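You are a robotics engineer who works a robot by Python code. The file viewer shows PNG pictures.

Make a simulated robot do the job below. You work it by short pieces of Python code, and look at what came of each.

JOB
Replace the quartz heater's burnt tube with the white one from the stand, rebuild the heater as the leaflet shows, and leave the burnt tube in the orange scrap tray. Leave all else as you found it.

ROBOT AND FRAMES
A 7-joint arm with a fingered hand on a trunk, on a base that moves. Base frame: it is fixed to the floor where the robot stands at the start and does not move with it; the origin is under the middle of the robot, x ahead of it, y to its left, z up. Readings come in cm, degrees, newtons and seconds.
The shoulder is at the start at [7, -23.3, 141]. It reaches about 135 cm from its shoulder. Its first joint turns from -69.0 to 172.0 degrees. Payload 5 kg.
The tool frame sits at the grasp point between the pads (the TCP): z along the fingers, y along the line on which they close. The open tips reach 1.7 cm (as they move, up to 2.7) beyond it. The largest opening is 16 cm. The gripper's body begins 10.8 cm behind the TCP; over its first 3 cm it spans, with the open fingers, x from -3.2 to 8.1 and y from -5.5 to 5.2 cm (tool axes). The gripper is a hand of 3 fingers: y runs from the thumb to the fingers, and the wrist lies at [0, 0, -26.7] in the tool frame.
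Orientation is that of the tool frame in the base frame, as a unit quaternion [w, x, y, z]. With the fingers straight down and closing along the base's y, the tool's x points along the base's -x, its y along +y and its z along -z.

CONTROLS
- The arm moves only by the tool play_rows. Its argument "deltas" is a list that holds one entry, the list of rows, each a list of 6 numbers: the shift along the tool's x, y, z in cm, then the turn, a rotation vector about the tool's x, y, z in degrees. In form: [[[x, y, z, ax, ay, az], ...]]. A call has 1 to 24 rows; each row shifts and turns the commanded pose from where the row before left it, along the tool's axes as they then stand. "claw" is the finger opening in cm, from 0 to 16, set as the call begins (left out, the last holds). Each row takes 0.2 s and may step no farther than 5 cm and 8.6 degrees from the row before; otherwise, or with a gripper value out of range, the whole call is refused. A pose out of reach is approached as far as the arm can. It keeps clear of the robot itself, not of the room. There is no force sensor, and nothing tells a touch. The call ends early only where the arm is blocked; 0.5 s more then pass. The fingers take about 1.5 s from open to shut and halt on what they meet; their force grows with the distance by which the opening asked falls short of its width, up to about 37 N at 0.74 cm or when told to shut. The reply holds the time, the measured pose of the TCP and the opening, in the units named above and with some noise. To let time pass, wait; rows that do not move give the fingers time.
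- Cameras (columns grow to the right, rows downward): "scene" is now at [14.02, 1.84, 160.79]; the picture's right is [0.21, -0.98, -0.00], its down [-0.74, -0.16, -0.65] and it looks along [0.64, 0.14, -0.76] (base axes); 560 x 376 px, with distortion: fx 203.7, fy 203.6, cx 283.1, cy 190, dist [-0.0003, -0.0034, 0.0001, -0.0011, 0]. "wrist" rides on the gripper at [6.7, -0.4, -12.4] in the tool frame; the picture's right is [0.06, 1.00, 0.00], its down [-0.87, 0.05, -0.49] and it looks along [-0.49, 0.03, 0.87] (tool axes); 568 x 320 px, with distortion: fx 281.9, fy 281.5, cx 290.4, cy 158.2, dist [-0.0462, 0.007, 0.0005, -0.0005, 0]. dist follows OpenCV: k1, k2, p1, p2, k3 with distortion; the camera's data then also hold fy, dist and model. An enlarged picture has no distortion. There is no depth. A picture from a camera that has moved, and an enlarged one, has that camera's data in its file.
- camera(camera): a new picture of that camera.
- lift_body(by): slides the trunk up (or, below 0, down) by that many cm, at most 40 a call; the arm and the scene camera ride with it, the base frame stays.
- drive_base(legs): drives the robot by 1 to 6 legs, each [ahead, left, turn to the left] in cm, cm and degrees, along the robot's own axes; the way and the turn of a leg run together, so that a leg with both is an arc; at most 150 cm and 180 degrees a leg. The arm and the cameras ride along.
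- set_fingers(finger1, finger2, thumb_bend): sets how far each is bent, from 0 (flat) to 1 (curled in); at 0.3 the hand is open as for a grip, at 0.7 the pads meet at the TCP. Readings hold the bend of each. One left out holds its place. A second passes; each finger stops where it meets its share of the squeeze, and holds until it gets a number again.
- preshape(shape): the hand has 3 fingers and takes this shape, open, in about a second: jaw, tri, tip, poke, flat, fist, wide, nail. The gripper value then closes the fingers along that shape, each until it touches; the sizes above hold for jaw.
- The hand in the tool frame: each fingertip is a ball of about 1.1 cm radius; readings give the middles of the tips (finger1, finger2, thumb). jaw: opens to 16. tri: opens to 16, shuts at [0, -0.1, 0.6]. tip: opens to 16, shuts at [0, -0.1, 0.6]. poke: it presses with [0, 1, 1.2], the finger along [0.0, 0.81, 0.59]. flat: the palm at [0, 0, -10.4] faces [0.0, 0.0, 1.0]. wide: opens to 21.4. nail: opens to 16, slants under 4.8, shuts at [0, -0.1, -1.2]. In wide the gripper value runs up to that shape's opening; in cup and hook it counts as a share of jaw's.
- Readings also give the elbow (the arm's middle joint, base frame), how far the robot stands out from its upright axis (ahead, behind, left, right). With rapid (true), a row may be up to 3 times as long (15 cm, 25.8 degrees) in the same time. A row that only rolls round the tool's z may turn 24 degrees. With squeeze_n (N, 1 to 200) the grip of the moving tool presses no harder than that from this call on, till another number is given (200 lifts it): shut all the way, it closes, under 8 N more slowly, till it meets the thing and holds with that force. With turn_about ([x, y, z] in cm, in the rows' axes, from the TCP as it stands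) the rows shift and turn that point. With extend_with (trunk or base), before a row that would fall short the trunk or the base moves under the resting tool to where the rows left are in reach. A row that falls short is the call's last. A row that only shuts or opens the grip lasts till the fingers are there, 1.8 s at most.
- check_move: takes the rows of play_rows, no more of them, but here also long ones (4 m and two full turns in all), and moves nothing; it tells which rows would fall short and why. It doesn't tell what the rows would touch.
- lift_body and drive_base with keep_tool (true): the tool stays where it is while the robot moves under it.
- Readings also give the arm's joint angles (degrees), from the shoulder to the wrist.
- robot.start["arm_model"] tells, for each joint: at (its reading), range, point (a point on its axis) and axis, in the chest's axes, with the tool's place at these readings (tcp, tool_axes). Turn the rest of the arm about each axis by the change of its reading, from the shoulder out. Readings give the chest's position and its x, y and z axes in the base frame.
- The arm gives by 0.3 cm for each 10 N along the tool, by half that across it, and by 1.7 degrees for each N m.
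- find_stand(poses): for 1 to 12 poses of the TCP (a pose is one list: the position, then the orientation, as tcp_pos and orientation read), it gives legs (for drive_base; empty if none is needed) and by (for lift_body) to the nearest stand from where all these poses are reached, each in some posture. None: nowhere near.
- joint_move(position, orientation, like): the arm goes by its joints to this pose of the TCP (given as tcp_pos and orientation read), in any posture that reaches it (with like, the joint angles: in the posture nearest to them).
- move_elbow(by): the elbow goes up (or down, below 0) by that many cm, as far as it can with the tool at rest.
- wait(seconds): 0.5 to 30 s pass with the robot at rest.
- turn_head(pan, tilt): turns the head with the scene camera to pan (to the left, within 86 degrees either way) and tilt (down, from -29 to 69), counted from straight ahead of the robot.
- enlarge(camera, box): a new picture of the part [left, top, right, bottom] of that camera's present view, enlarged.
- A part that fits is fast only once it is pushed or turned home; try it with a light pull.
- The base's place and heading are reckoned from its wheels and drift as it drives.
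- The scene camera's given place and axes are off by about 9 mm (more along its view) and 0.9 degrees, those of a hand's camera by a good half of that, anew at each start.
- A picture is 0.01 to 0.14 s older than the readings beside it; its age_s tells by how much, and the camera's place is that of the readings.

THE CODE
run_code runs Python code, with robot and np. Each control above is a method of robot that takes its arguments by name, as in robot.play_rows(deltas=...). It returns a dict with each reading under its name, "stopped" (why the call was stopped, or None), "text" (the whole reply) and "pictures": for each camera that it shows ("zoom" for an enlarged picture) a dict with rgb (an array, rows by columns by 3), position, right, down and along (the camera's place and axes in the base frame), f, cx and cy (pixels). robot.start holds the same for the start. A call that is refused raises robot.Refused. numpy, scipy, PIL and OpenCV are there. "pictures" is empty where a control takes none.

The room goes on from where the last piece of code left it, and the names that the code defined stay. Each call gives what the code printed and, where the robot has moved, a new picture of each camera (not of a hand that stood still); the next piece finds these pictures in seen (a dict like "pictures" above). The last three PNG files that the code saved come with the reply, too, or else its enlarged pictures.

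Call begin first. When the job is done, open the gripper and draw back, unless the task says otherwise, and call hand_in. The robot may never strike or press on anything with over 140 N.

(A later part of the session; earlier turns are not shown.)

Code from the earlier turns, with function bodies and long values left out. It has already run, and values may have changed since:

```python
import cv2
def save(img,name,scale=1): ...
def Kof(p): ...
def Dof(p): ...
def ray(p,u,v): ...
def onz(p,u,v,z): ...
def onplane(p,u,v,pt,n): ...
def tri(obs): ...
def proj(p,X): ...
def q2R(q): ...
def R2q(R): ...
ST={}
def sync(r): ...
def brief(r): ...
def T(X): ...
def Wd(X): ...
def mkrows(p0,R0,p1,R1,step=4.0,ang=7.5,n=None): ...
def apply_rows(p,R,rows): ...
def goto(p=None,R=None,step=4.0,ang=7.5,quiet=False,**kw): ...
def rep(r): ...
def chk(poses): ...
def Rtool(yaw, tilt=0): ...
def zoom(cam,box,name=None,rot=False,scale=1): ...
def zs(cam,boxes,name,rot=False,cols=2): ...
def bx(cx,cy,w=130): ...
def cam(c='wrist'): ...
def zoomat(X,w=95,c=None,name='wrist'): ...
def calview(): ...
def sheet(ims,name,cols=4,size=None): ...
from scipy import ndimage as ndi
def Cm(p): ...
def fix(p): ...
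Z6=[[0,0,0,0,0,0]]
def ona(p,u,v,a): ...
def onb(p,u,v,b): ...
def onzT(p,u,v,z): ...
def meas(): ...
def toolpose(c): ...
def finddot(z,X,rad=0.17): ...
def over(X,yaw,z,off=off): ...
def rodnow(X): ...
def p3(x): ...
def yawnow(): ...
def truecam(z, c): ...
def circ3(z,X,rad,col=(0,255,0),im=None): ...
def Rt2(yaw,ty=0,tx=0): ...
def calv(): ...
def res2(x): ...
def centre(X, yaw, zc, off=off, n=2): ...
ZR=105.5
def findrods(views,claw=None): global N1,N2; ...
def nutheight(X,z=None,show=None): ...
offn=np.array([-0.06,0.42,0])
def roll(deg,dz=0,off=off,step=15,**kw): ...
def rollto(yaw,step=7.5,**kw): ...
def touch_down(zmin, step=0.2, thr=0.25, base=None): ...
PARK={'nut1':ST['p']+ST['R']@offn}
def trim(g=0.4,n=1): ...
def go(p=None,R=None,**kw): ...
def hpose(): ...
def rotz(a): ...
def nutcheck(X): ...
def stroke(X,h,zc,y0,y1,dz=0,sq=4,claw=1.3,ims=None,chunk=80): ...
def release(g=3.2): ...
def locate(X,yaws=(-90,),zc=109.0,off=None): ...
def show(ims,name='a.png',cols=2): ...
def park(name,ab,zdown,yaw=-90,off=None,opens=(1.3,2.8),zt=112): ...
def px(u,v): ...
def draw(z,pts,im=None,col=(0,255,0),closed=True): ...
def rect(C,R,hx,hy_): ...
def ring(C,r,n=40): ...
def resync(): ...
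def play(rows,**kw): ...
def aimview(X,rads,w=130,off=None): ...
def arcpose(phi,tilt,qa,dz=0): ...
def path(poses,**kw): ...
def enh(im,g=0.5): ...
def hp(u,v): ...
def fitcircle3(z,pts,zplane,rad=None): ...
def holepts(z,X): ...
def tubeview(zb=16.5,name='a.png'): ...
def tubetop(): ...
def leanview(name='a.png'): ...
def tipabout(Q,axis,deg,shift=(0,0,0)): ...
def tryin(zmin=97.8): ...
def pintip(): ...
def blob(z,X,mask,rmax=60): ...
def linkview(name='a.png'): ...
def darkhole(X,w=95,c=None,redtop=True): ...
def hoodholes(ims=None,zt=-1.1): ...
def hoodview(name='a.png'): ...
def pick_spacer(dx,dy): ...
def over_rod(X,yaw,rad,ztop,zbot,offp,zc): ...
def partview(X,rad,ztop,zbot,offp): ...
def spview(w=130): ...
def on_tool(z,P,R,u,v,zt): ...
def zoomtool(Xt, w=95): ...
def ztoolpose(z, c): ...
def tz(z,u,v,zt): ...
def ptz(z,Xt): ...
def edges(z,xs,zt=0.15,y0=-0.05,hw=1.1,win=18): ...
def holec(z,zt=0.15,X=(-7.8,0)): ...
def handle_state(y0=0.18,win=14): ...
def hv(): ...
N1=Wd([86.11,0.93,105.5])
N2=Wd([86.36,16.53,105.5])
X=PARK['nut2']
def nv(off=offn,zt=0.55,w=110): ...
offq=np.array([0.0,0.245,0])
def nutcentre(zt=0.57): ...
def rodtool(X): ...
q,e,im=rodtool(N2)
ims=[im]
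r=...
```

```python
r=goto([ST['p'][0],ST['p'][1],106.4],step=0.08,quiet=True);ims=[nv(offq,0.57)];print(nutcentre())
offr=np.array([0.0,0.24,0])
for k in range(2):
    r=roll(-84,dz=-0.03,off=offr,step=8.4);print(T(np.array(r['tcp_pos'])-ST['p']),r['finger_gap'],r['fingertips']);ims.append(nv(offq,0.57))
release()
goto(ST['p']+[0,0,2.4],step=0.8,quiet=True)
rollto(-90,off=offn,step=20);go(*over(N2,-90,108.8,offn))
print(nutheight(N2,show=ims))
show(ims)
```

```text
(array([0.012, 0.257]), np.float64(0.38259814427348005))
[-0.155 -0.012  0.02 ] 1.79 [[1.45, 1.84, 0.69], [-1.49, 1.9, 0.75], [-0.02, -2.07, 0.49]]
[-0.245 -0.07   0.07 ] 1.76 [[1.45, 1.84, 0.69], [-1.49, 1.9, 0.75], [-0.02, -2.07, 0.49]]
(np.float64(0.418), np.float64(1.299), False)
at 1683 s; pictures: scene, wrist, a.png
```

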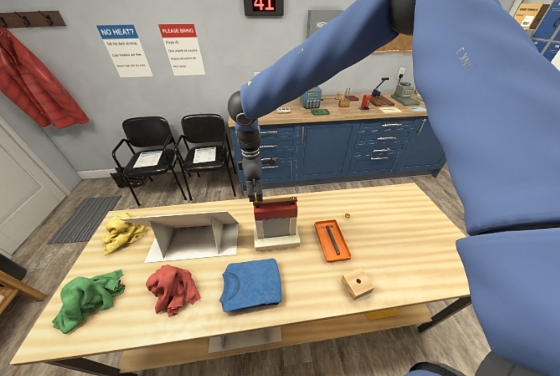

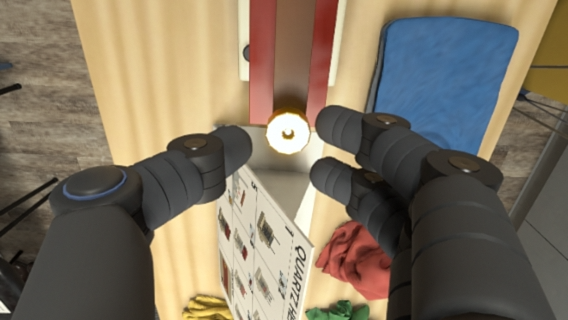

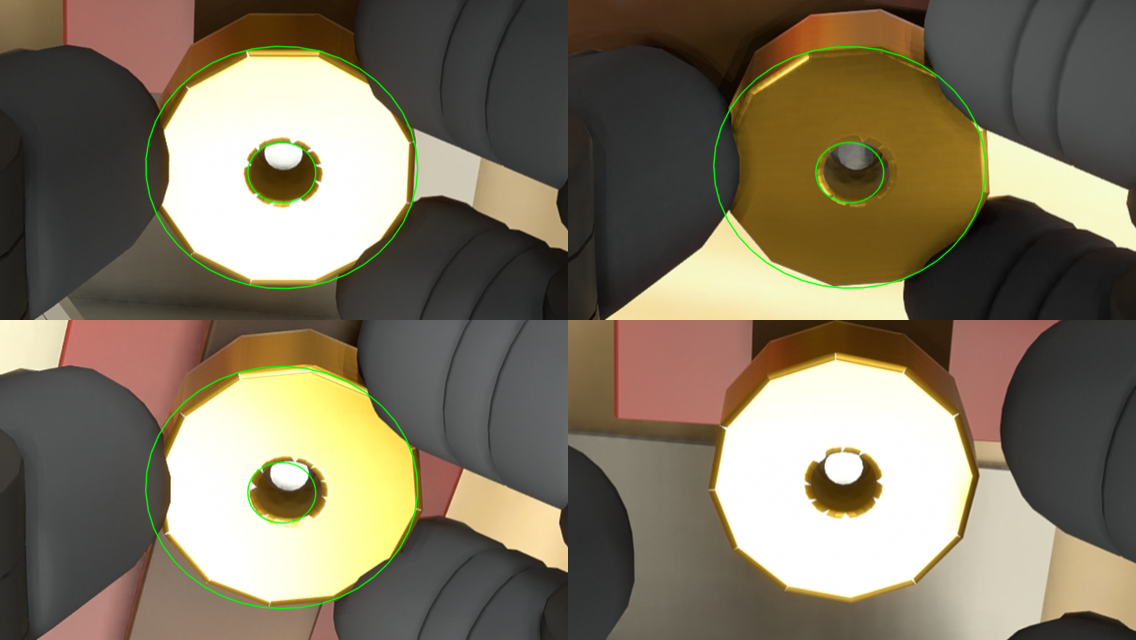

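```python
def measure(X,ims=None,n=2):
    if ST['p'][2]<108.4: goto([ST['p'][0],ST['p'][1],108.6],step=0.8,quiet=True)
    rollto(-90,off=offn,step=20);go(*over(X,-90,108.6,offn));o=[]
    for k in range(n):
        robot.wait(seconds=0.5);o.append(nutheight(X,show=ims if k==0 else None))
    print('height',o);return o
ims=[]
stroke(N2,0.45,106.4,50,-260,dz=-0.08,sq=4,ims=ims);release()
measure(N2,ims);show(ims)
```

```text
[(2.04, [-0.12, -0.05, 0.11], np.float64(1.0)), (2.02, [-0.14, -0.09, 0.1], np.float64(1.0)), (2.06, [-0.14, -0.12, 0.06], np.float64(1.0)), (1.92, [-0.12, -0.06, 0.21], np.float64(1.0))]
height [(np.float64(0.225), np.float64(1.308), False), (np.float64(0.225), np.float64(1.31), False)]
at 1705 s; pictures: scene, wrist, a.png
```

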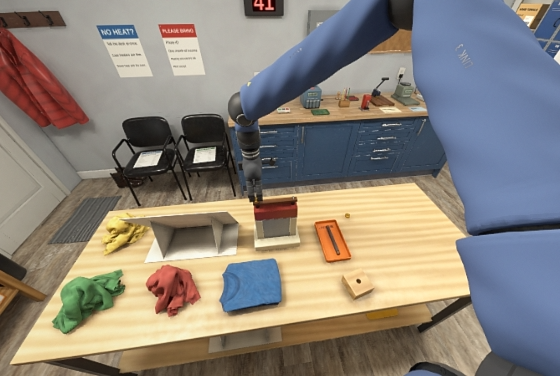

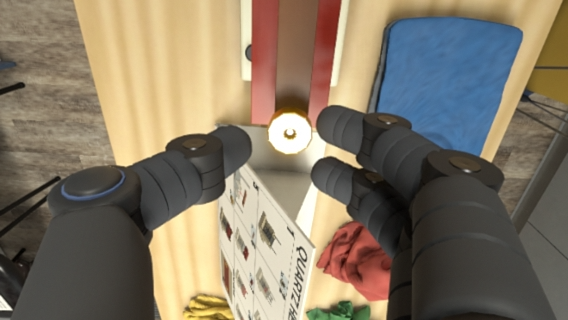

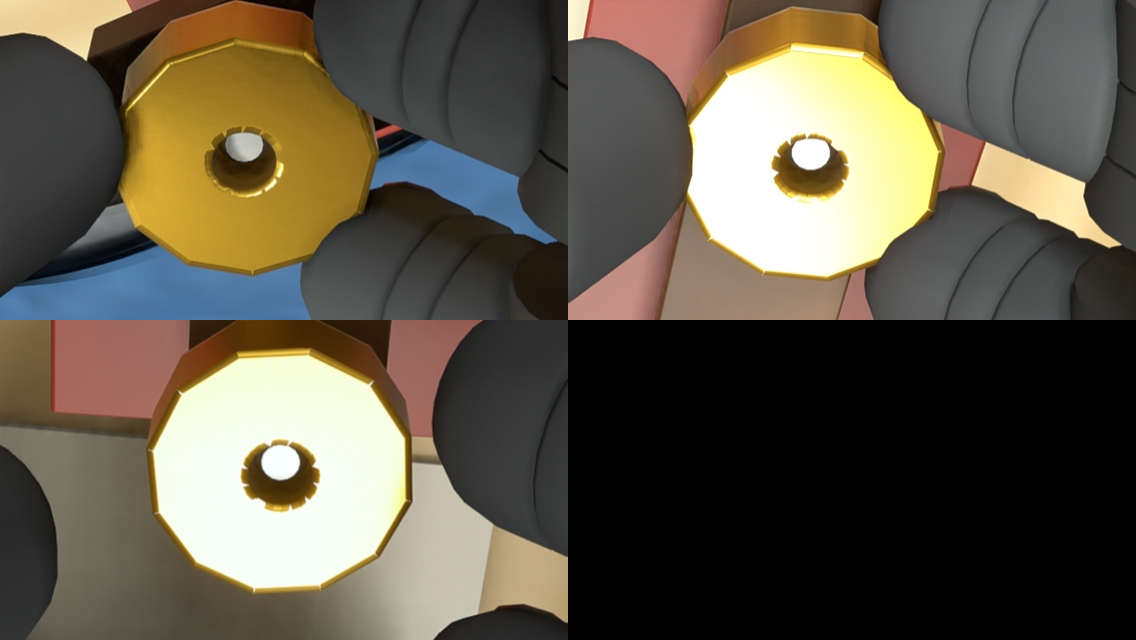

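```python
def nutheight2(X,show=None):
    z=fix(zoomat(X+[0,0,0.2],95,fix(cam())));g=z['rgb'].astype(int)
    m=((g[...,1]>205)&(g[...,0]>225)).astype(np.uint8);m=cv2.morphologyEx(m,cv2.MORPH_OPEN,np.ones((5,5),np.uint8))
    u,v=proj(z,X)[0];best=None
    for cn in cv2.findContours(m,cv2.RETR_EXTERNAL,cv2.CHAIN_APPROX_NONE)[0]:
        if cv2.pointPolygonTest(cn,(float(u),float(v)),False)>0: best=cn[:,0]
    if best is None: return None
    pts=np.array([onz(z,a,b,ZR) for a,b in cv2.convexHull(best)[:,0]])
    mo=cv2.moments((pts[:,:2]*100).astype(np.float32));cen=np.array([mo['m10'],mo['m01']])/mo['m00']/100
    uc,vc=proj(z,np.r_[cen,ZR])[0]
    mb=cv2.morphologyEx((g[...,2]>190).astype(np.uint8),cv2.MORPH_OPEN,np.ones((9,9),np.uint8));lab,n=ndi.label(mb);d=None
    for i in range(1,n+1):
        a=(lab==i).sum();cy,cx=ndi.center_of_mass(lab==i)
        if 400<a<2200 and np.hypot(cx-uc,cy-vc)<35: d=(cx,cy,a)
    if d is None: return None
    Xr=onz(z,d[0],d[1],ZR);o=z['position'];h=(Xr[:2]-o[:2]);k=(h@h)/((cen-o[:2])@h);zt=o[2]+k*(ZR-o[2])
    if show is not None: show.append(z['rgb'])
    return round(float(zt-ZR),3),int(d[2]),np.round(T(Xr)[:2],2).tolist()
def measure(X,ims=None,n=2):
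    if ST['p'][2]<108.4: goto([ST['p'][0],ST['p'][1],108.6],step=0.8,quiet=True)
    rollto(-90,off=offn,step=20);go(*over(X,-90,108.6,offn));o=[]
    for k in range(n):
        robot.wait(seconds=0.5);o.append(nutheight2(X,show=ims if k==0 else None))
    print('height',o);return o
ims=[]
print(nutheight2(N2))
stroke(N2,0.3,106.35,50,-260,dz=-0.05,sq=4,ims=ims);release()
measure(N2,ims);show(ims)
```

```text
(0.348, 1035, [86.39, 16.48])
[(1.96, [0.02, 0.01, 0.03], np.float64(1.0)), (1.96, [-0.13, 0.05, 0.04], np.float64(1.0)), (2.04, [-0.03, -0.07, 0.1], np.float64(1.0)), (2.01, [-0.11, -0.16, 0.16], np.float64(1.0))]
height [(0.271, 1038, [86.31, 16.56]), (0.266, 1039, [86.31, 16.56])]
at 1728 s; pictures: scene, wrist, a.png
```

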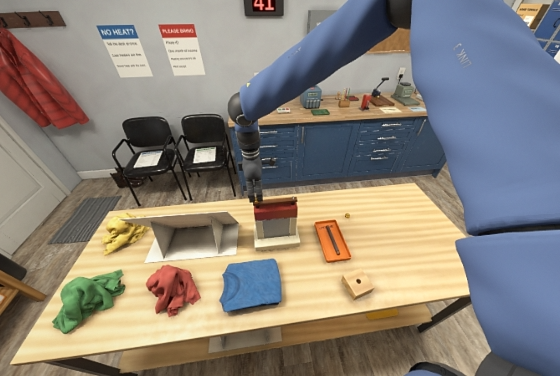

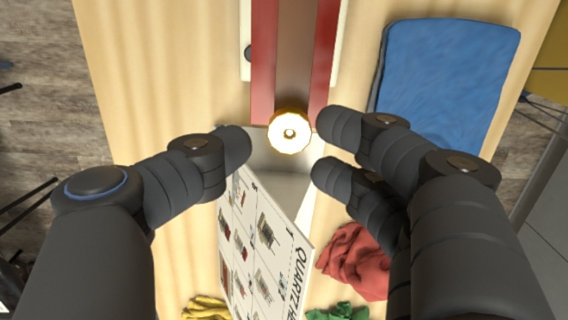

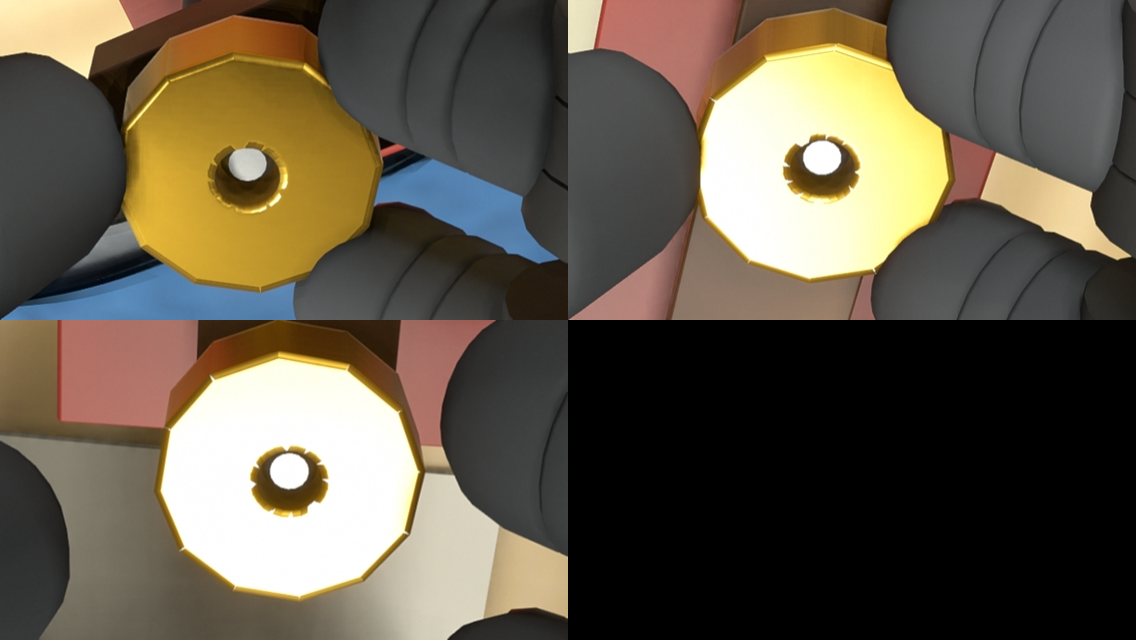

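```python
ims=[]
stroke(N2,0.22,106.3,50,-260,dz=-0.03,sq=4,ims=ims);release()
stroke(N2,0.14,106.3,50,-260,dz=0,sq=4,ims=ims);release()
measure(N2,ims);show(ims)
```

```text
[(1.73, [-0.12, -0.13, 0.16], np.float64(1.0)), (1.73, [-0.22, 0.08, 0.09], np.float64(1.0)), (1.83, [-0.15, 0.08, 0.13], np.float64(1.0)), (1.78, [-0.06, 0.06, 0.05], np.float64(0.6875))]
[(1.83, [-0.02, -0.18, -0.06], np.float64(1.0)), (1.83, [-0.01, -0.1, -0.05], np.float64(1.0)), (1.77, [0.1, 0.01, 0.13], np.float64(1.0)), (1.84, [0.11, -0.05, 0.04], np.float64(1.0))]
height [(0.111, 1040, [86.42, 16.38]), (0.112, 1043, [86.42, 16.39])]
at 1769 s; pictures: scene, wrist, a.png
```

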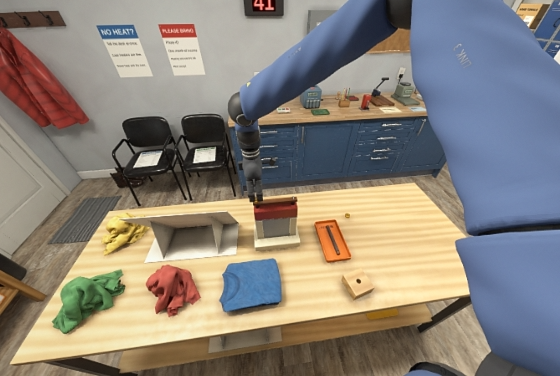

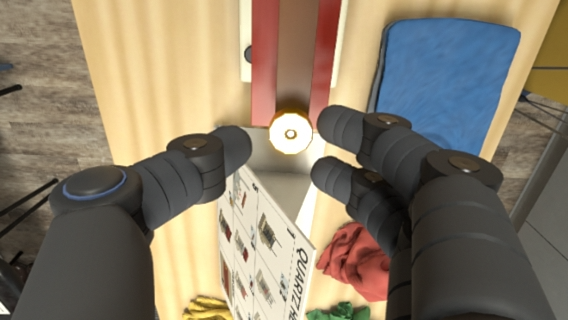

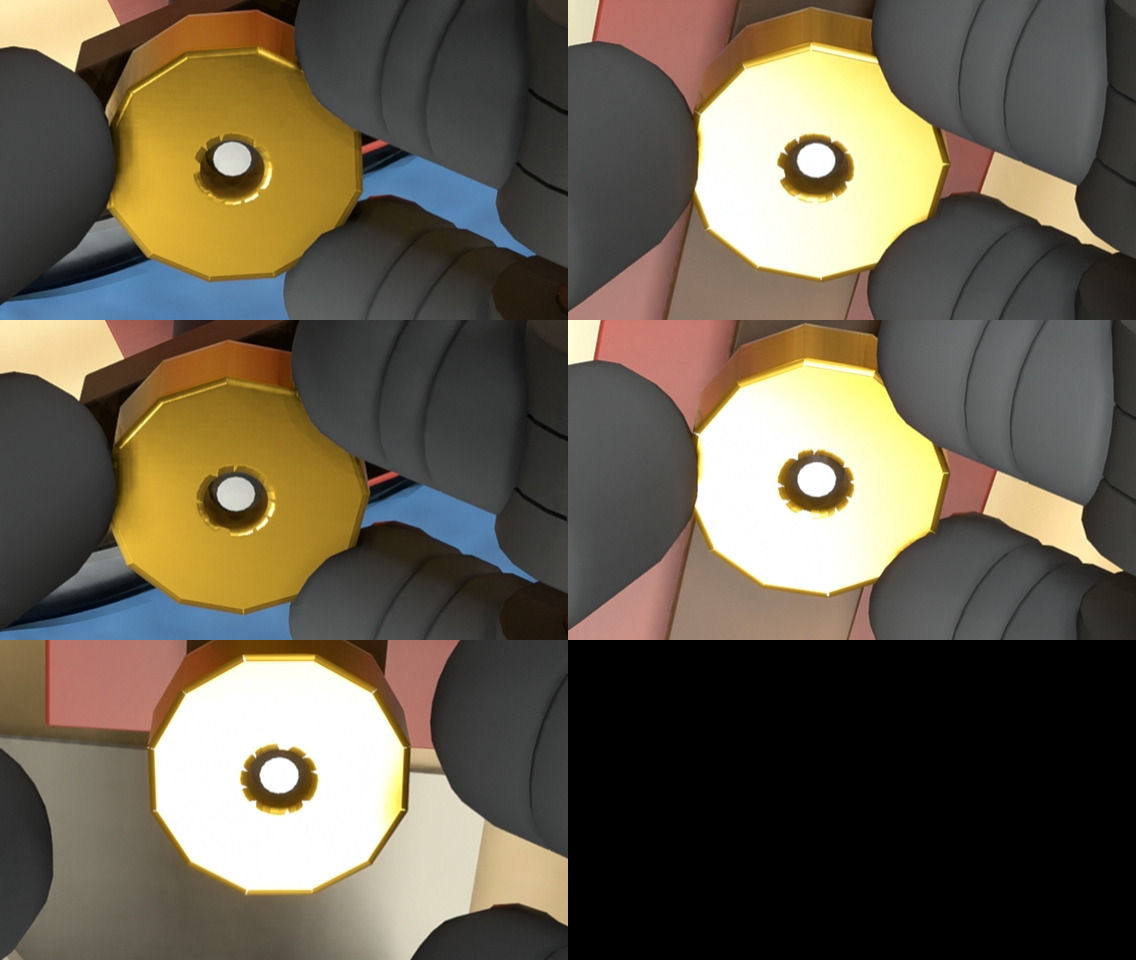

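```python
def nutphase(zt,offc=offn):
    c=cam();P,R=toolpose(c);z=zoomat(P+R@(offc+[0,0,zt]),110,fix(c));g=cv2.GaussianBlur(z['rgb'].astype(float),(0,0),1.0)
    cen=np.array(offc[:2],float)
    ths=np.radians(np.arange(140,236,2.0));pts=[]
    for t in ths:
        rr=np.arange(1.0,1.7,0.01);Q=np.c_[cen[0]+rr*np.cos(t),cen[1]+rr*np.sin(t),rr*0+zt];Pz,Rz=toolpose(z)
        uv=proj(fix(z),Pz+Q@Rz.T)
        val=np.stack([ndi.map_coordinates(g[...,k],[uv[:,1],uv[:,0]],order=1,mode='nearest') for k in range(3)],1)
        d=np.linalg.norm(np.diff(val,axis=0),axis=1);k=np.argmax(d);pts.append(rr[k])
    pts=np.array(pts);A=np.c_[np.ones_like(ths),np.cos(ths),np.sin(ths),np.cos(12*ths),np.sin(12*ths)]
    s=np.linalg.lstsq(A,pts,rcond=None)[0]
    return round(np.degrees(np.arctan2(s[4],s[3]))/12%30,1),round(np.hypot(s[3],s[4]),3),z['rgb']
def stroke2(X,h,zc,y0,y1,sq=4,claw=1.3,chunk=20,ims=None):
    Xn=X+[0,0,h]
    goto(ST['p']+[0,0,max(0,zc+1.5-ST['p'][2])],step=1,quiet=True)
    goto(*over(X,yawnow(),max(zc+1.5,107.8),offn),step=1.5,quiet=True)
    rollto(y0,off=offn,step=20);trim(0.35)
    goto(*over(X,y0,zc,offn),step=0.8,quiet=True)
    if nutcheck(Xn)<0.7: raise RuntimeError('nut not there')
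    r=play(Z6*6,claw=claw,squeeze_n=sq);t=np.array(r['fingertips']);log=[]
    if min(t[0,1],t[1,1])<1.0 or t[2,1]>-1.4: raise RuntimeError('odd grip')
    n=int(np.ceil(abs(y1-y0)/chunk))
    for k in range(n+1):
        if k: r=roll((y1-y0)/n,off=offn,step=7)
        e=T(np.array(r['tcp_pos'])-ST['p']);g=nutcheck(Xn);ph=nutphase(zc-Xn[2])
        print(round(yawnow()),r['finger_gap'],np.round(e,2),round(g,2),ph[:2])
        if ims is not None: ims.append(ph[2])
        if g<0.55 or np.abs(e).max()>0.4: raise RuntimeError('check')
    return r
N2=Wd([86.38,16.48,105.5])
ims=[]
stroke2(N2,0.08,106.25,50,-250,sq=4,chunk=20,ims=ims);release()
measure(N2,ims);sheet(ims,'a.png',4,(284,160))
```

```text
50 1.89 [-0.15 -0.09  0.02] 1.0 (np.float64(0.6), np.float64(0.073))
30 1.9 [-0.13 -0.11  0.17] 1.0 (np.float64(6.6), np.float64(0.019))
10 1.89 [0.   0.03 0.05] 1.0 (np.float64(1.7), np.float64(0.013))
-10 1.79 [-0.09 -0.17  0.02] 1.0 (np.float64(28.7), np.float64(0.01))
-30 1.84 [-0.14 -0.09  0.06] 1.0 (np.float64(29.5), np.float64(0.007))
-50 1.74 [-0.   -0.21  0.05] 1.0 (np.float64(26.3), np.float64(0.019))
-70 1.74 [-0.16 -0.11  0.04] 1.0 (np.float64(17.9), np.float64(0.018))
-90 1.75 [-0.25 -0.03  0.17] 1.0 (np.float64(7.1), np.float64(0.017))
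-110 1.74 [-0.18 -0.18  0.13] 1.0 (np.float64(15.4), np.float64(0.011))
-130 1.83 [-0.29 -0.01 -0.04] 1.0 (np.float64(0.9), np.float64(0.009))
-150 1.78 [-0.1  -0.03  0.04] 1.0 (np.float64(12.2), np.float64(0.019))
-170 1.82 [ 0.02 -0.   -0.03] 1.0 (np.float64(4.0), np.float64(0.026))
-190 1.81 [-0.18  0.13  0.21] 1.0 (np.float64(14.5), np.float64(0.014))
-210 1.75 [-0.03  0.02  0.15] 1.0 (np.float64(11.2), np.float64(0.028))
-230 1.82 [ 0.02 -0.04  0.21] 1.0 (np.float64(6.4), np.float64(0.065))
-250 1.84 [0.08 0.08 0.18] 1.0 (np.float64(22.5), np.float64(0.013))
height [(0.073, 1019, [86.46, 16.45]), (0.075, 1031, [86.46, 16.44])]
at 1796 s; pictures: scene, wrist, a.png
```

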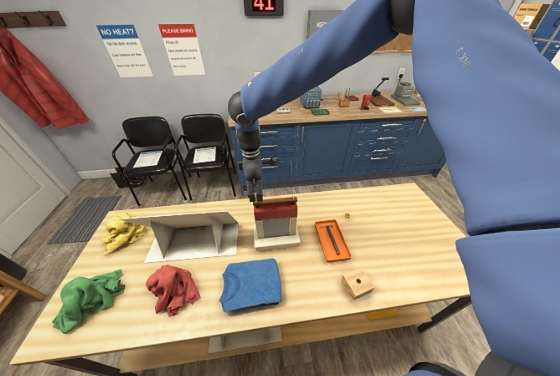

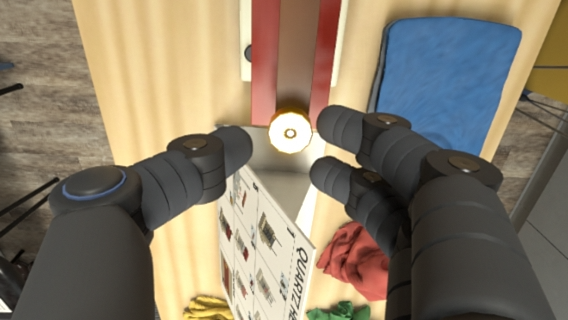

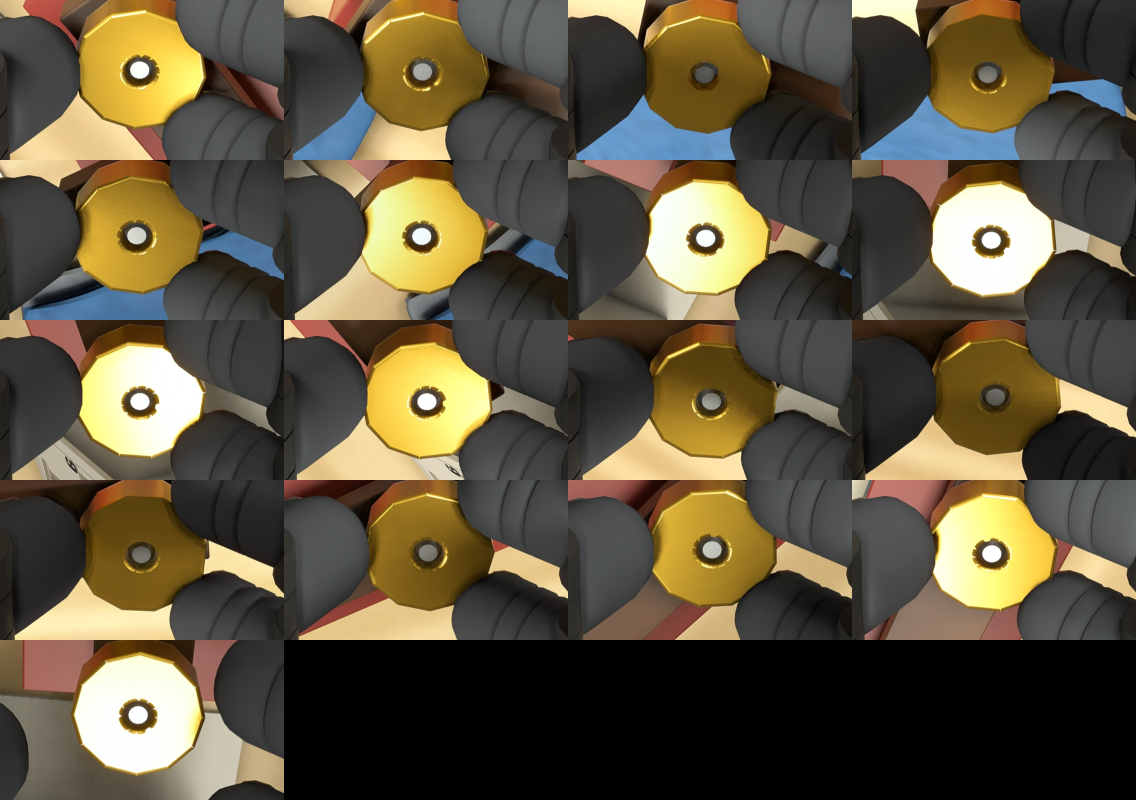

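```python
print(nutheight(N2),nutheight(N2))
goto(ST['p']+[0,0,3.5],quiet=True)
go(*over(N1,-90,111,offn),step=2.5);N1=locate(N1,yaws=(-90,-90),zc=109.2)
goto(ST['p']+[0,0,3],quiet=True)
X=PARK['nut1']
go(*over(X,-90,112,offn),step=3,claw=3.6);go(*over(X,-90,87,offn),step=3);go(*over(X,-90,81.5,offn),step=1)
a=aimview(X,[(1.4,78.43),(0.35,78.43)])
show([a,cam()['rgb']])
```

```text
(np.float64(0.073), np.float64(1.296), True) (np.float64(0.071), np.float64(1.295), True)
located [ 86.086   0.958 105.5  ] [0.066 0.063 0.   ] 2
at 1811 s; pictures: scene, wrist, a.png
```

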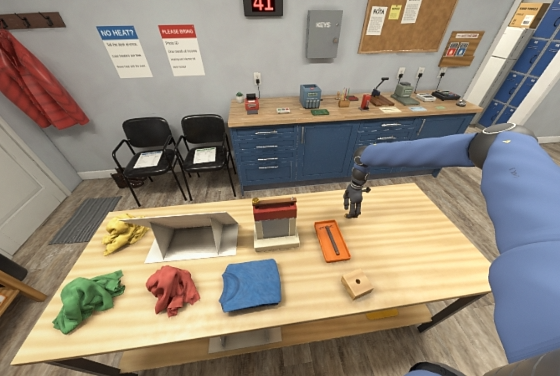

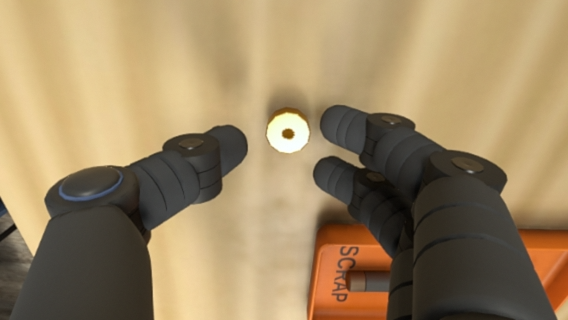

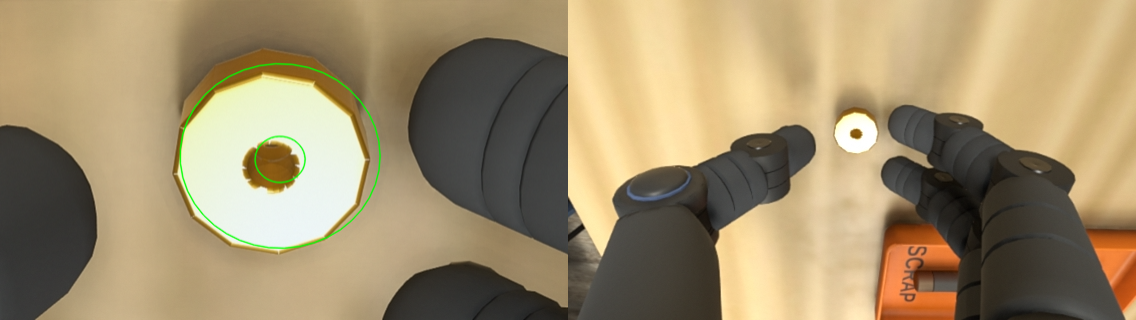

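```python
X=X+ST['R']@[-0.13,-0.06,0]
go(*over(X,-90,79.7,offn),step=0.6,claw=3.3)
r=goto(*over(X,-90,79.0,offn),step=0.2)
ims=[nv()]
r=play(Z6*7,claw=1.3,squeeze_n=4);print(r['finger_gap'],r['fingertips']);ims.append(nv())
goto(ST['p']+[0,0,1.2],step=0.3,quiet=True);ims.append(nv())
r=goto(ST['p']+[0,0,2],step=0.5,quiet=True);ims.append(nv());print(r['finger_gap'],r['fingertips'],nutcentre())
show(ims)
```

```text
t 1814.8 tcpT [ 95.117 -32.709  78.9  ] errT [-0.015 -0.146 -0.1  ] errR [ 0.036  0.322 -0.159] gap 3.13 j [86.3, 42.8, -122.4, 71.6, -56.0, 7.7, -57.7] elbT [ 60.489 -43.872 138.97 ]
1.63 [[1.54, 1.91, 0.59], [-1.52, 2.04, 0.73], [0.05, -2.03, 0.55]]
1.63 [[1.54, 1.91, 0.59], [-1.52, 2.11, 0.66], [0.05, -2.03, 0.55]] (array([-0.075,  0.369]), np.float64(0.37127571702015494))
at 1821 s; pictures: scene, wrist, a.png
```

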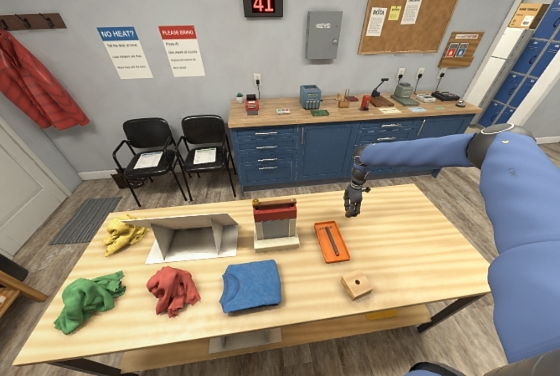

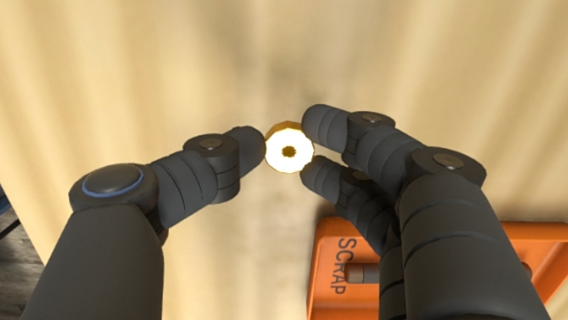

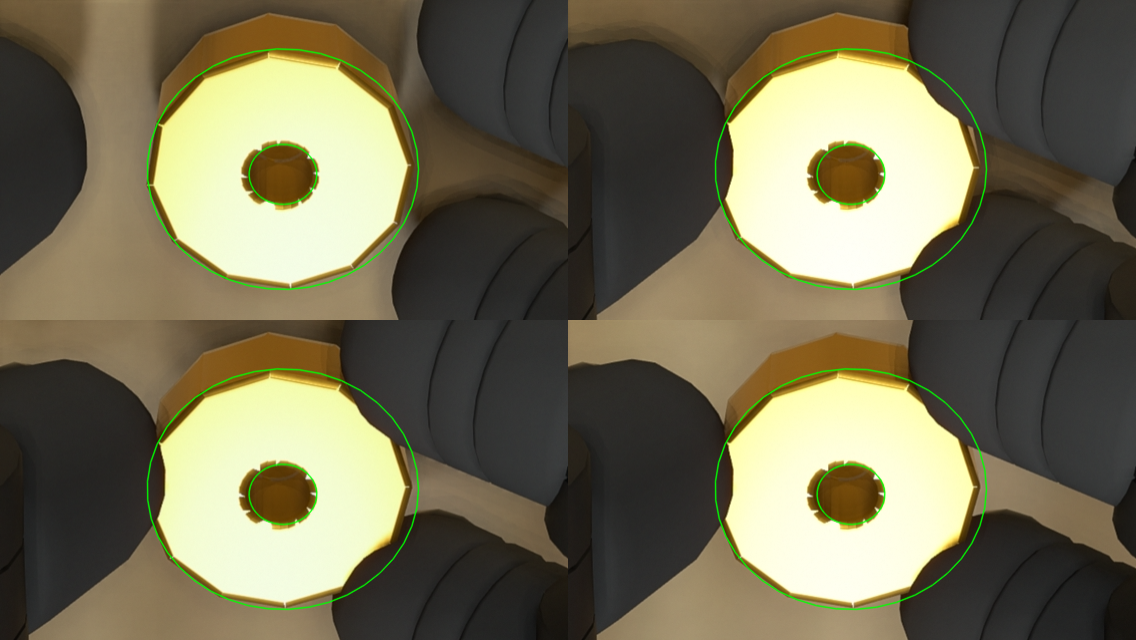

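```python
offq=np.array([-0.09,0.37,0])
goto(ST['p']+[0,0,30],step=3,quiet=True)
go(*over(N1,-90,113,offq),step=2.5);go(*over(N1,-90,111.8,offq),step=0.5)
robot.wait(seconds=0.5)
print(nutcentre());q,e,im=rodtool(N1);print(q,e);ims=[im,nv(offq,0.57)]
goto([ST['p'][0],ST['p'][1],111.1],step=0.4,quiet=True);robot.wait(seconds=0.5)
q,e,im=rodtool(N1);print(q,e);ims.append(im)
show(ims)
```

```text
(array([-0.056,  0.326]), np.float64(0.3753426086454686))
[-0.116  0.333  6.388] [-0.196  0.345  6.388]
[-0.126  0.371  5.654] [-0.212  0.376  5.654]
at 1833 s; pictures: scene, wrist, a.png
```

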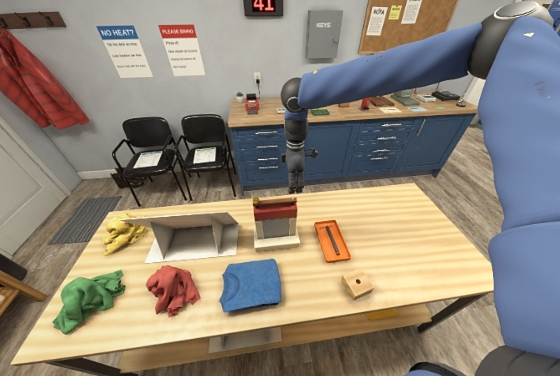

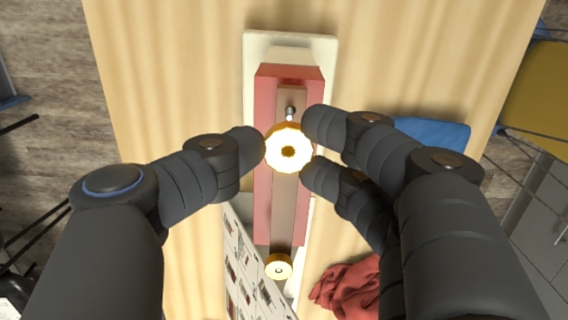

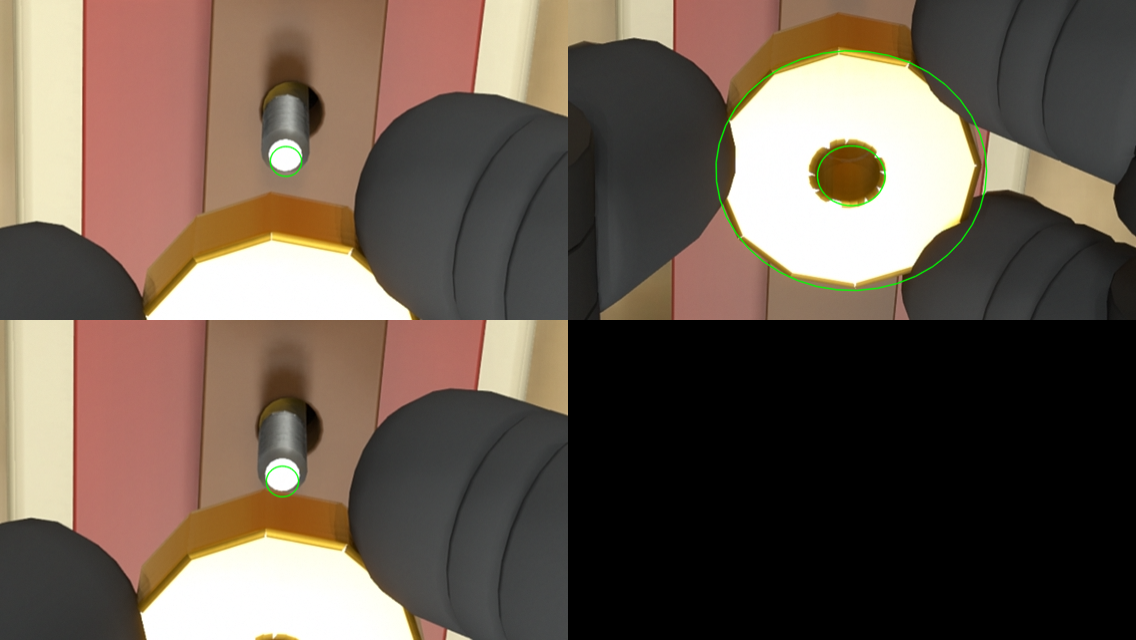

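```python
offq=np.array([-0.07,0.33,0])
goto(ST['p']+ST['R']@[-0.04,0.02,0],quiet=True);ims=[]
for zz,st in ((108.0,0.5),(107.3,0.15),(107.0,0.1),(106.75,0.1),(106.55,0.1),(106.42,0.1)):
    r=goto([ST['p'][0],ST['p'][1],zz],step=st,quiet=True);ims.append(nv(offq,0.57));cc=nutcentre();print(zz,T(r['tcp_pos']),r['finger_gap'],cc)
    if np.abs(cc[0]-[-0.056,0.326]).max()>0.2 and zz>106.8: break
show(ims)
```

```text
108.0 [ 86.324   0.839 107.93 ] 1.53 (array([-0.056,  0.327]), np.float64(0.3694592363954525))
107.3 [ 86.355   0.75  107.27 ] 1.53 (array([-0.055,  0.328]), np.float64(0.36921474880460664))
107.0 [ 86.304   0.844 107.06 ] 1.53 (array([-0.055,  0.327]), np.float64(0.36856686394309557))
106.75 [ 86.508   0.839 106.87 ] 1.53 (array([-0.061,  0.349]), np.float64(0.36744732057471824))
106.55 [ 86.353   0.833 106.66 ] 1.58 (array([-0.071,  0.362]), np.float64(0.36041102818419135))
106.42 [ 86.428   0.754 106.49 ] 1.62 (array([-0.099,  0.32 ]), np.float64(0.3630626702348498))
at 1842 s; pictures: scene, wrist, a.png
```

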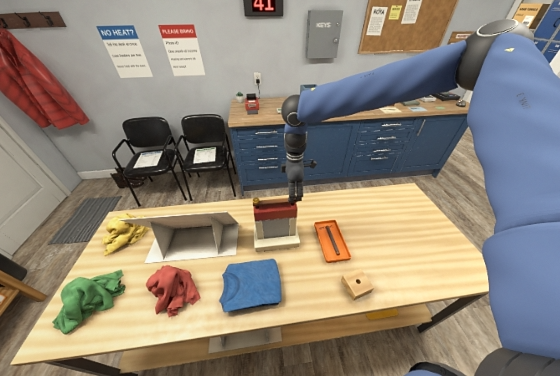

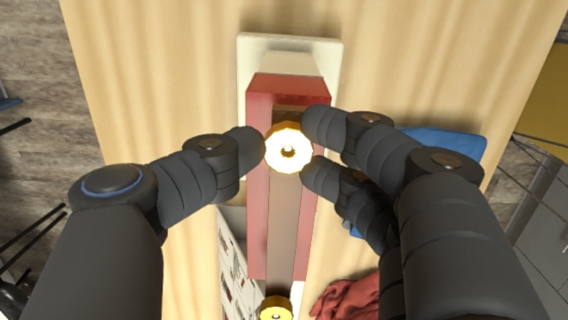

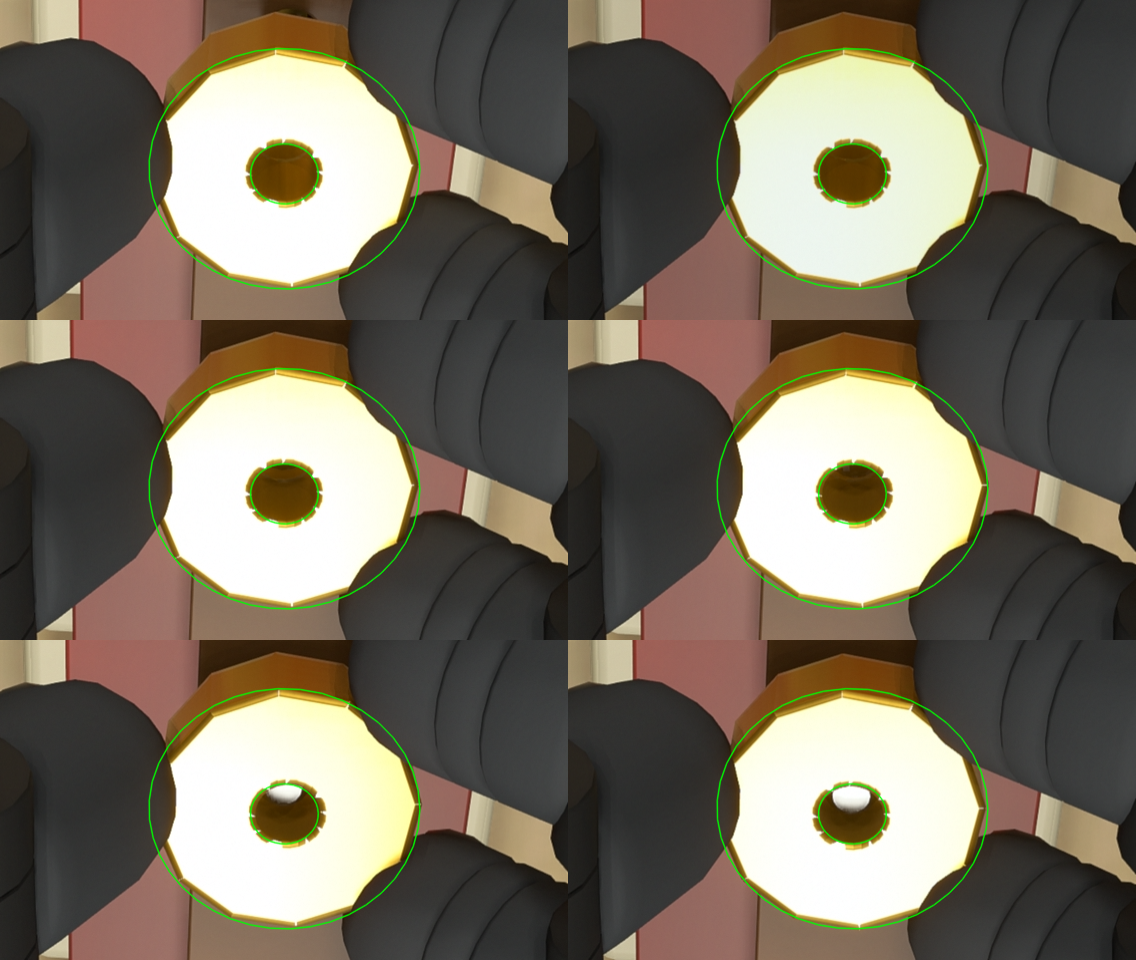

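```python
r=goto([ST['p'][0],ST['p'][1],106.35],step=0.08,quiet=True);ims=[]
offr=np.array([-0.08,0.33,0])
for k in range(2):
    r=roll(-84,dz=-0.025,off=offr,step=8.4);print(T(np.array(r['tcp_pos'])-ST['p']),r['finger_gap'],r['fingertips']);ims.append(nv(offq,0.57))
release()
measure(N1,ims)
N1=Wd([86.10,0.93,105.5])
stroke(N1,0.42,106.4,50,-260,dz=-0.08,sq=4,ims=ims);release()
measure(N1,ims);show(ims)
```

```text
[-0.179  0.012  0.165] 1.62 [[1.46, 1.98, 0.68], [-1.47, 1.96, 0.73], [-0.04, -2.02, 0.47]]
[-0.156 -0.129  0.15 ] 1.63 [[1.49, 1.92, 0.66], [-1.5, 2.13, 0.71], [-0.04, -2.02, 0.47]]
height [None, None]
[(1.82, [-0.01, -0.03, 0.13], np.float64(1.0)), (1.65, [-0.1, 0.03, 0.08], np.float64(1.0)), (1.69, [0.06, 0.07, 0.12], np.float64(1.0)), (1.69, [-0.01, -0.03, 0.08], np.float64(1.0))]
height [(0.345, 1031, [86.13, 0.88]), (0.34, 1010, [86.13, 0.88])]
at 1877 s; pictures: scene, wrist, a.png
```

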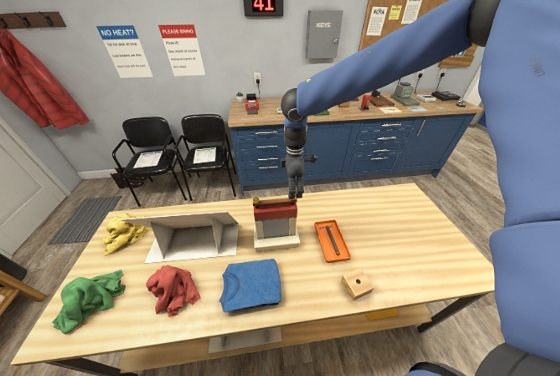

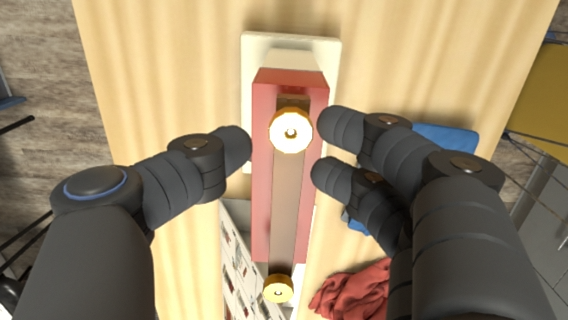

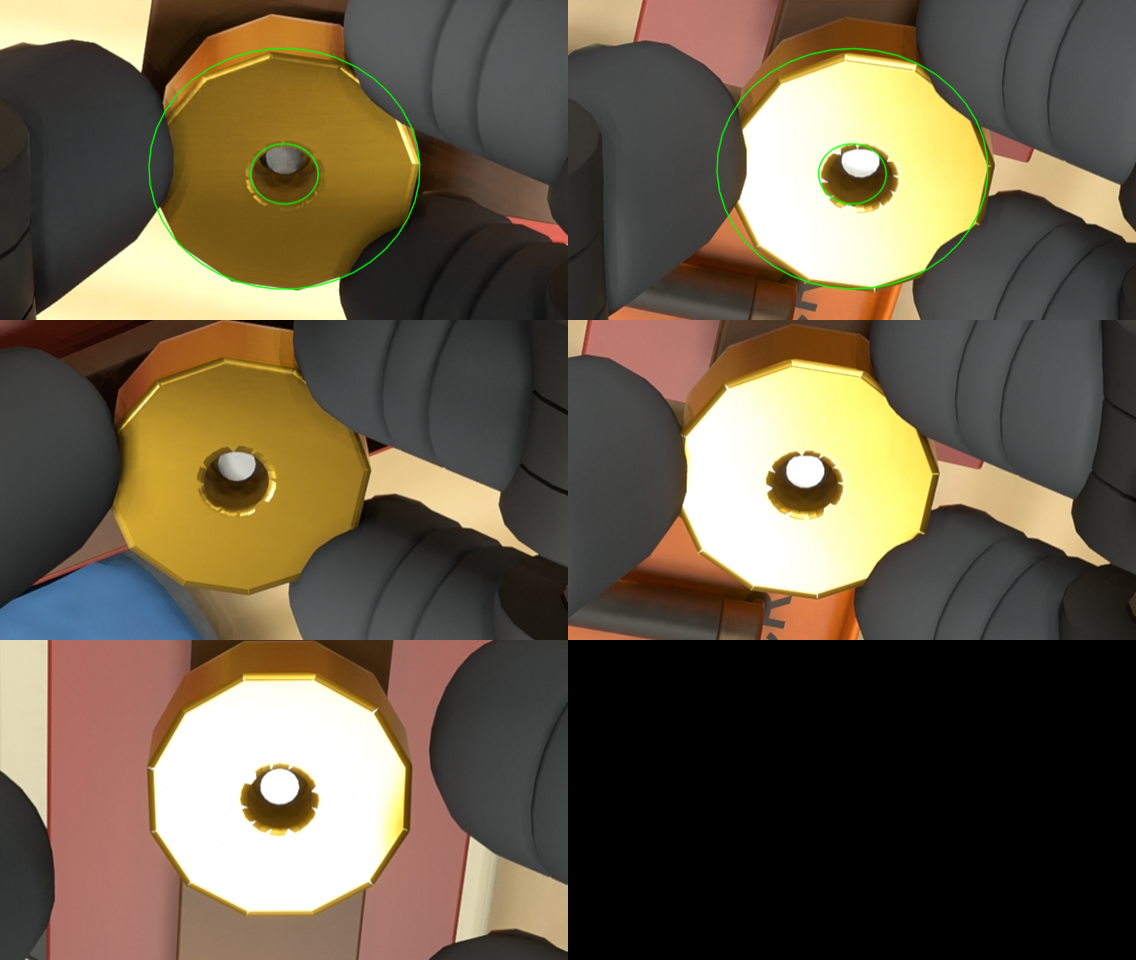

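```python
ims=[]
stroke(N1,0.30,106.33,50,-260,dz=-0.05,sq=4,ims=ims);release()
stroke(N1,0.22,106.28,50,-260,dz=-0.03,sq=4,ims=ims);release()
stroke(N1,0.14,106.25,50,-260,dz=0,sq=4,ims=ims);release()
measure(N1,ims);sheet([cv2.resize(i,(379,213)) for i in ims],'a.png',3)
```

```text
[(1.83, [0.09, -0.1, 0.09], np.float64(1.0)), (1.92, [0.01, -0.13, 0.1], np.float64(1.0)), (1.91, [-0.06, 0.09, 0.03], np.float64(1.0)), (1.91, [0.01, 0.01, 0.1], np.float64(1.0))]
[(1.97, [-0.12, -0.13, 0.12], np.float64(1.0)), (1.94, [-0.06, 0.0, 0.08], np.float64(1.0)), (2.01, [-0.17, 0.11, 0.06], np.float64(1.0)), (2.01, [0.01, -0.05, 0.04], np.float64(1.0))]
[(1.78, [-0.01, -0.16, 0.05], np.float64(1.0)), (1.82, [0.0, -0.23, -0.04], np.float64(1.0)), (1.84, [0.01, -0.14, -0.02], np.float64(1.0)), (1.77, [-0.02, -0.13, 0.14], np.float64(1.0))]
height [(0.096, 1018, [85.96, 0.88]), (0.098, 1025, [85.96, 0.88])]
at 1937 s; pictures: scene, wrist, a.png
```

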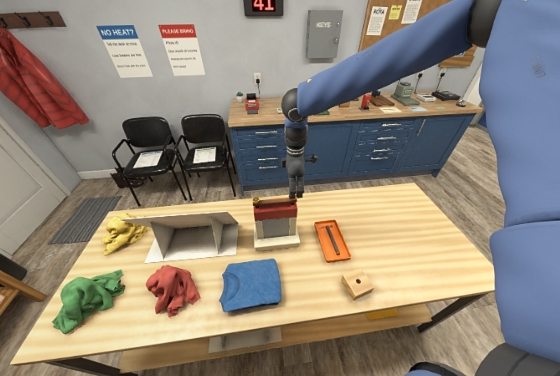

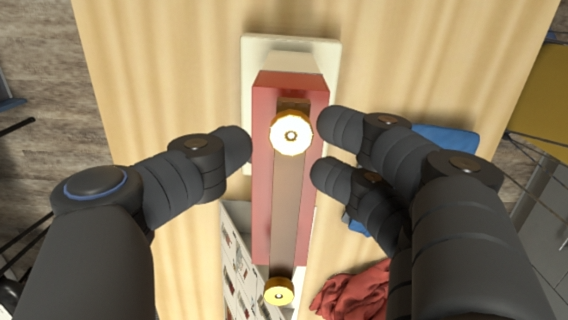

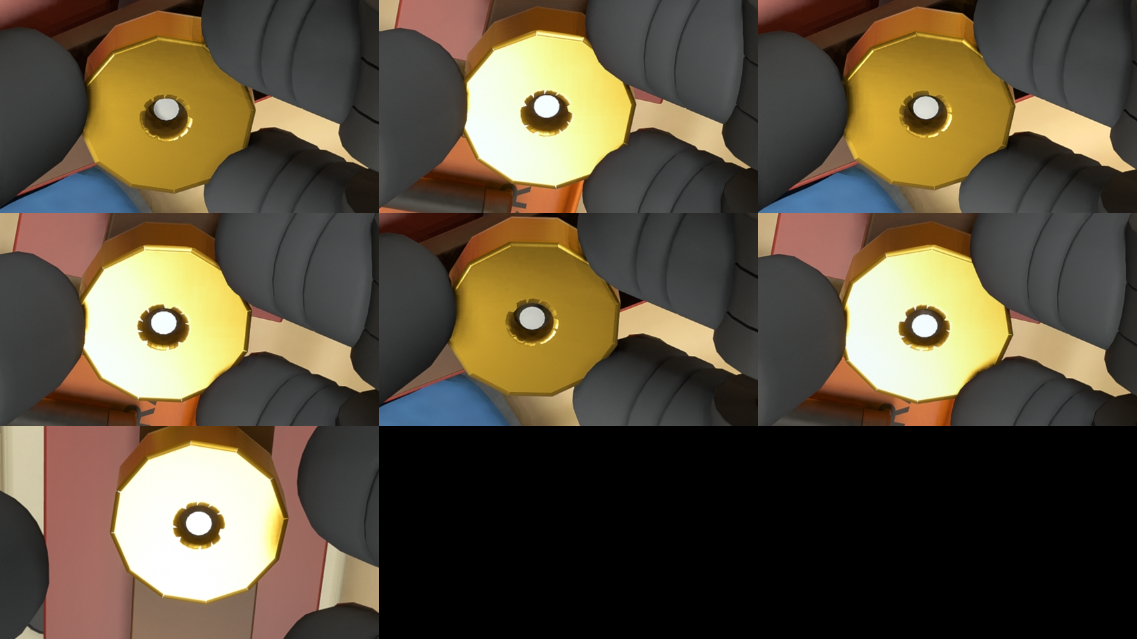

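```python
N1=Wd([86.06,0.91,105.5])
ims=[]
stroke2(N1,0.08,106.25,20,-160,sq=4,chunk=20,ims=ims);release()
measure(N1,ims);sheet(ims,'a.png',4,(284,160))
```

```text
20 2.13 [-0.06 -0.02 -0.02] 1.0 (np.float64(13.1), np.float64(0.016))
0 2.05 [-0.01  0.01 -0.02] 1.0 (np.float64(26.0), np.float64(0.017))
-20 2.1 [ 0.   -0.08 -0.  ] 1.0 (np.float64(7.7), np.float64(0.024))
-40 1.94 [-0.08 -0.09 -0.07] 1.0 (np.float64(22.2), np.float64(0.039))
-60 2.1 [-0.08 -0.06 -0.2 ] 1.0 (np.float64(2.1), np.float64(0.03))
-80 2.11 [-0.07 -0.02  0.03] 1.0 (np.float64(9.7), np.float64(0.02))
-100 2.0 [-0.1  -0.21 -0.04] 1.0 (np.float64(17.1), np.float64(0.015))
-120 2.02 [-0.1  -0.1  -0.08] 1.0 (np.float64(27.3), np.float64(0.021))
-140 2.06 [-0.13 -0.18  0.07] 1.0 (np.float64(13.3), np.float64(0.009))
-160 2.03 [-0.17 -0.05  0.12] 1.0 (np.float64(13.3), np.float64(0.014))
height [(0.097, 1051, [86.05, 0.75]), (0.1, 1015, [86.05, 0.75])]
at 1958 s; pictures: scene, wrist, a.png
```

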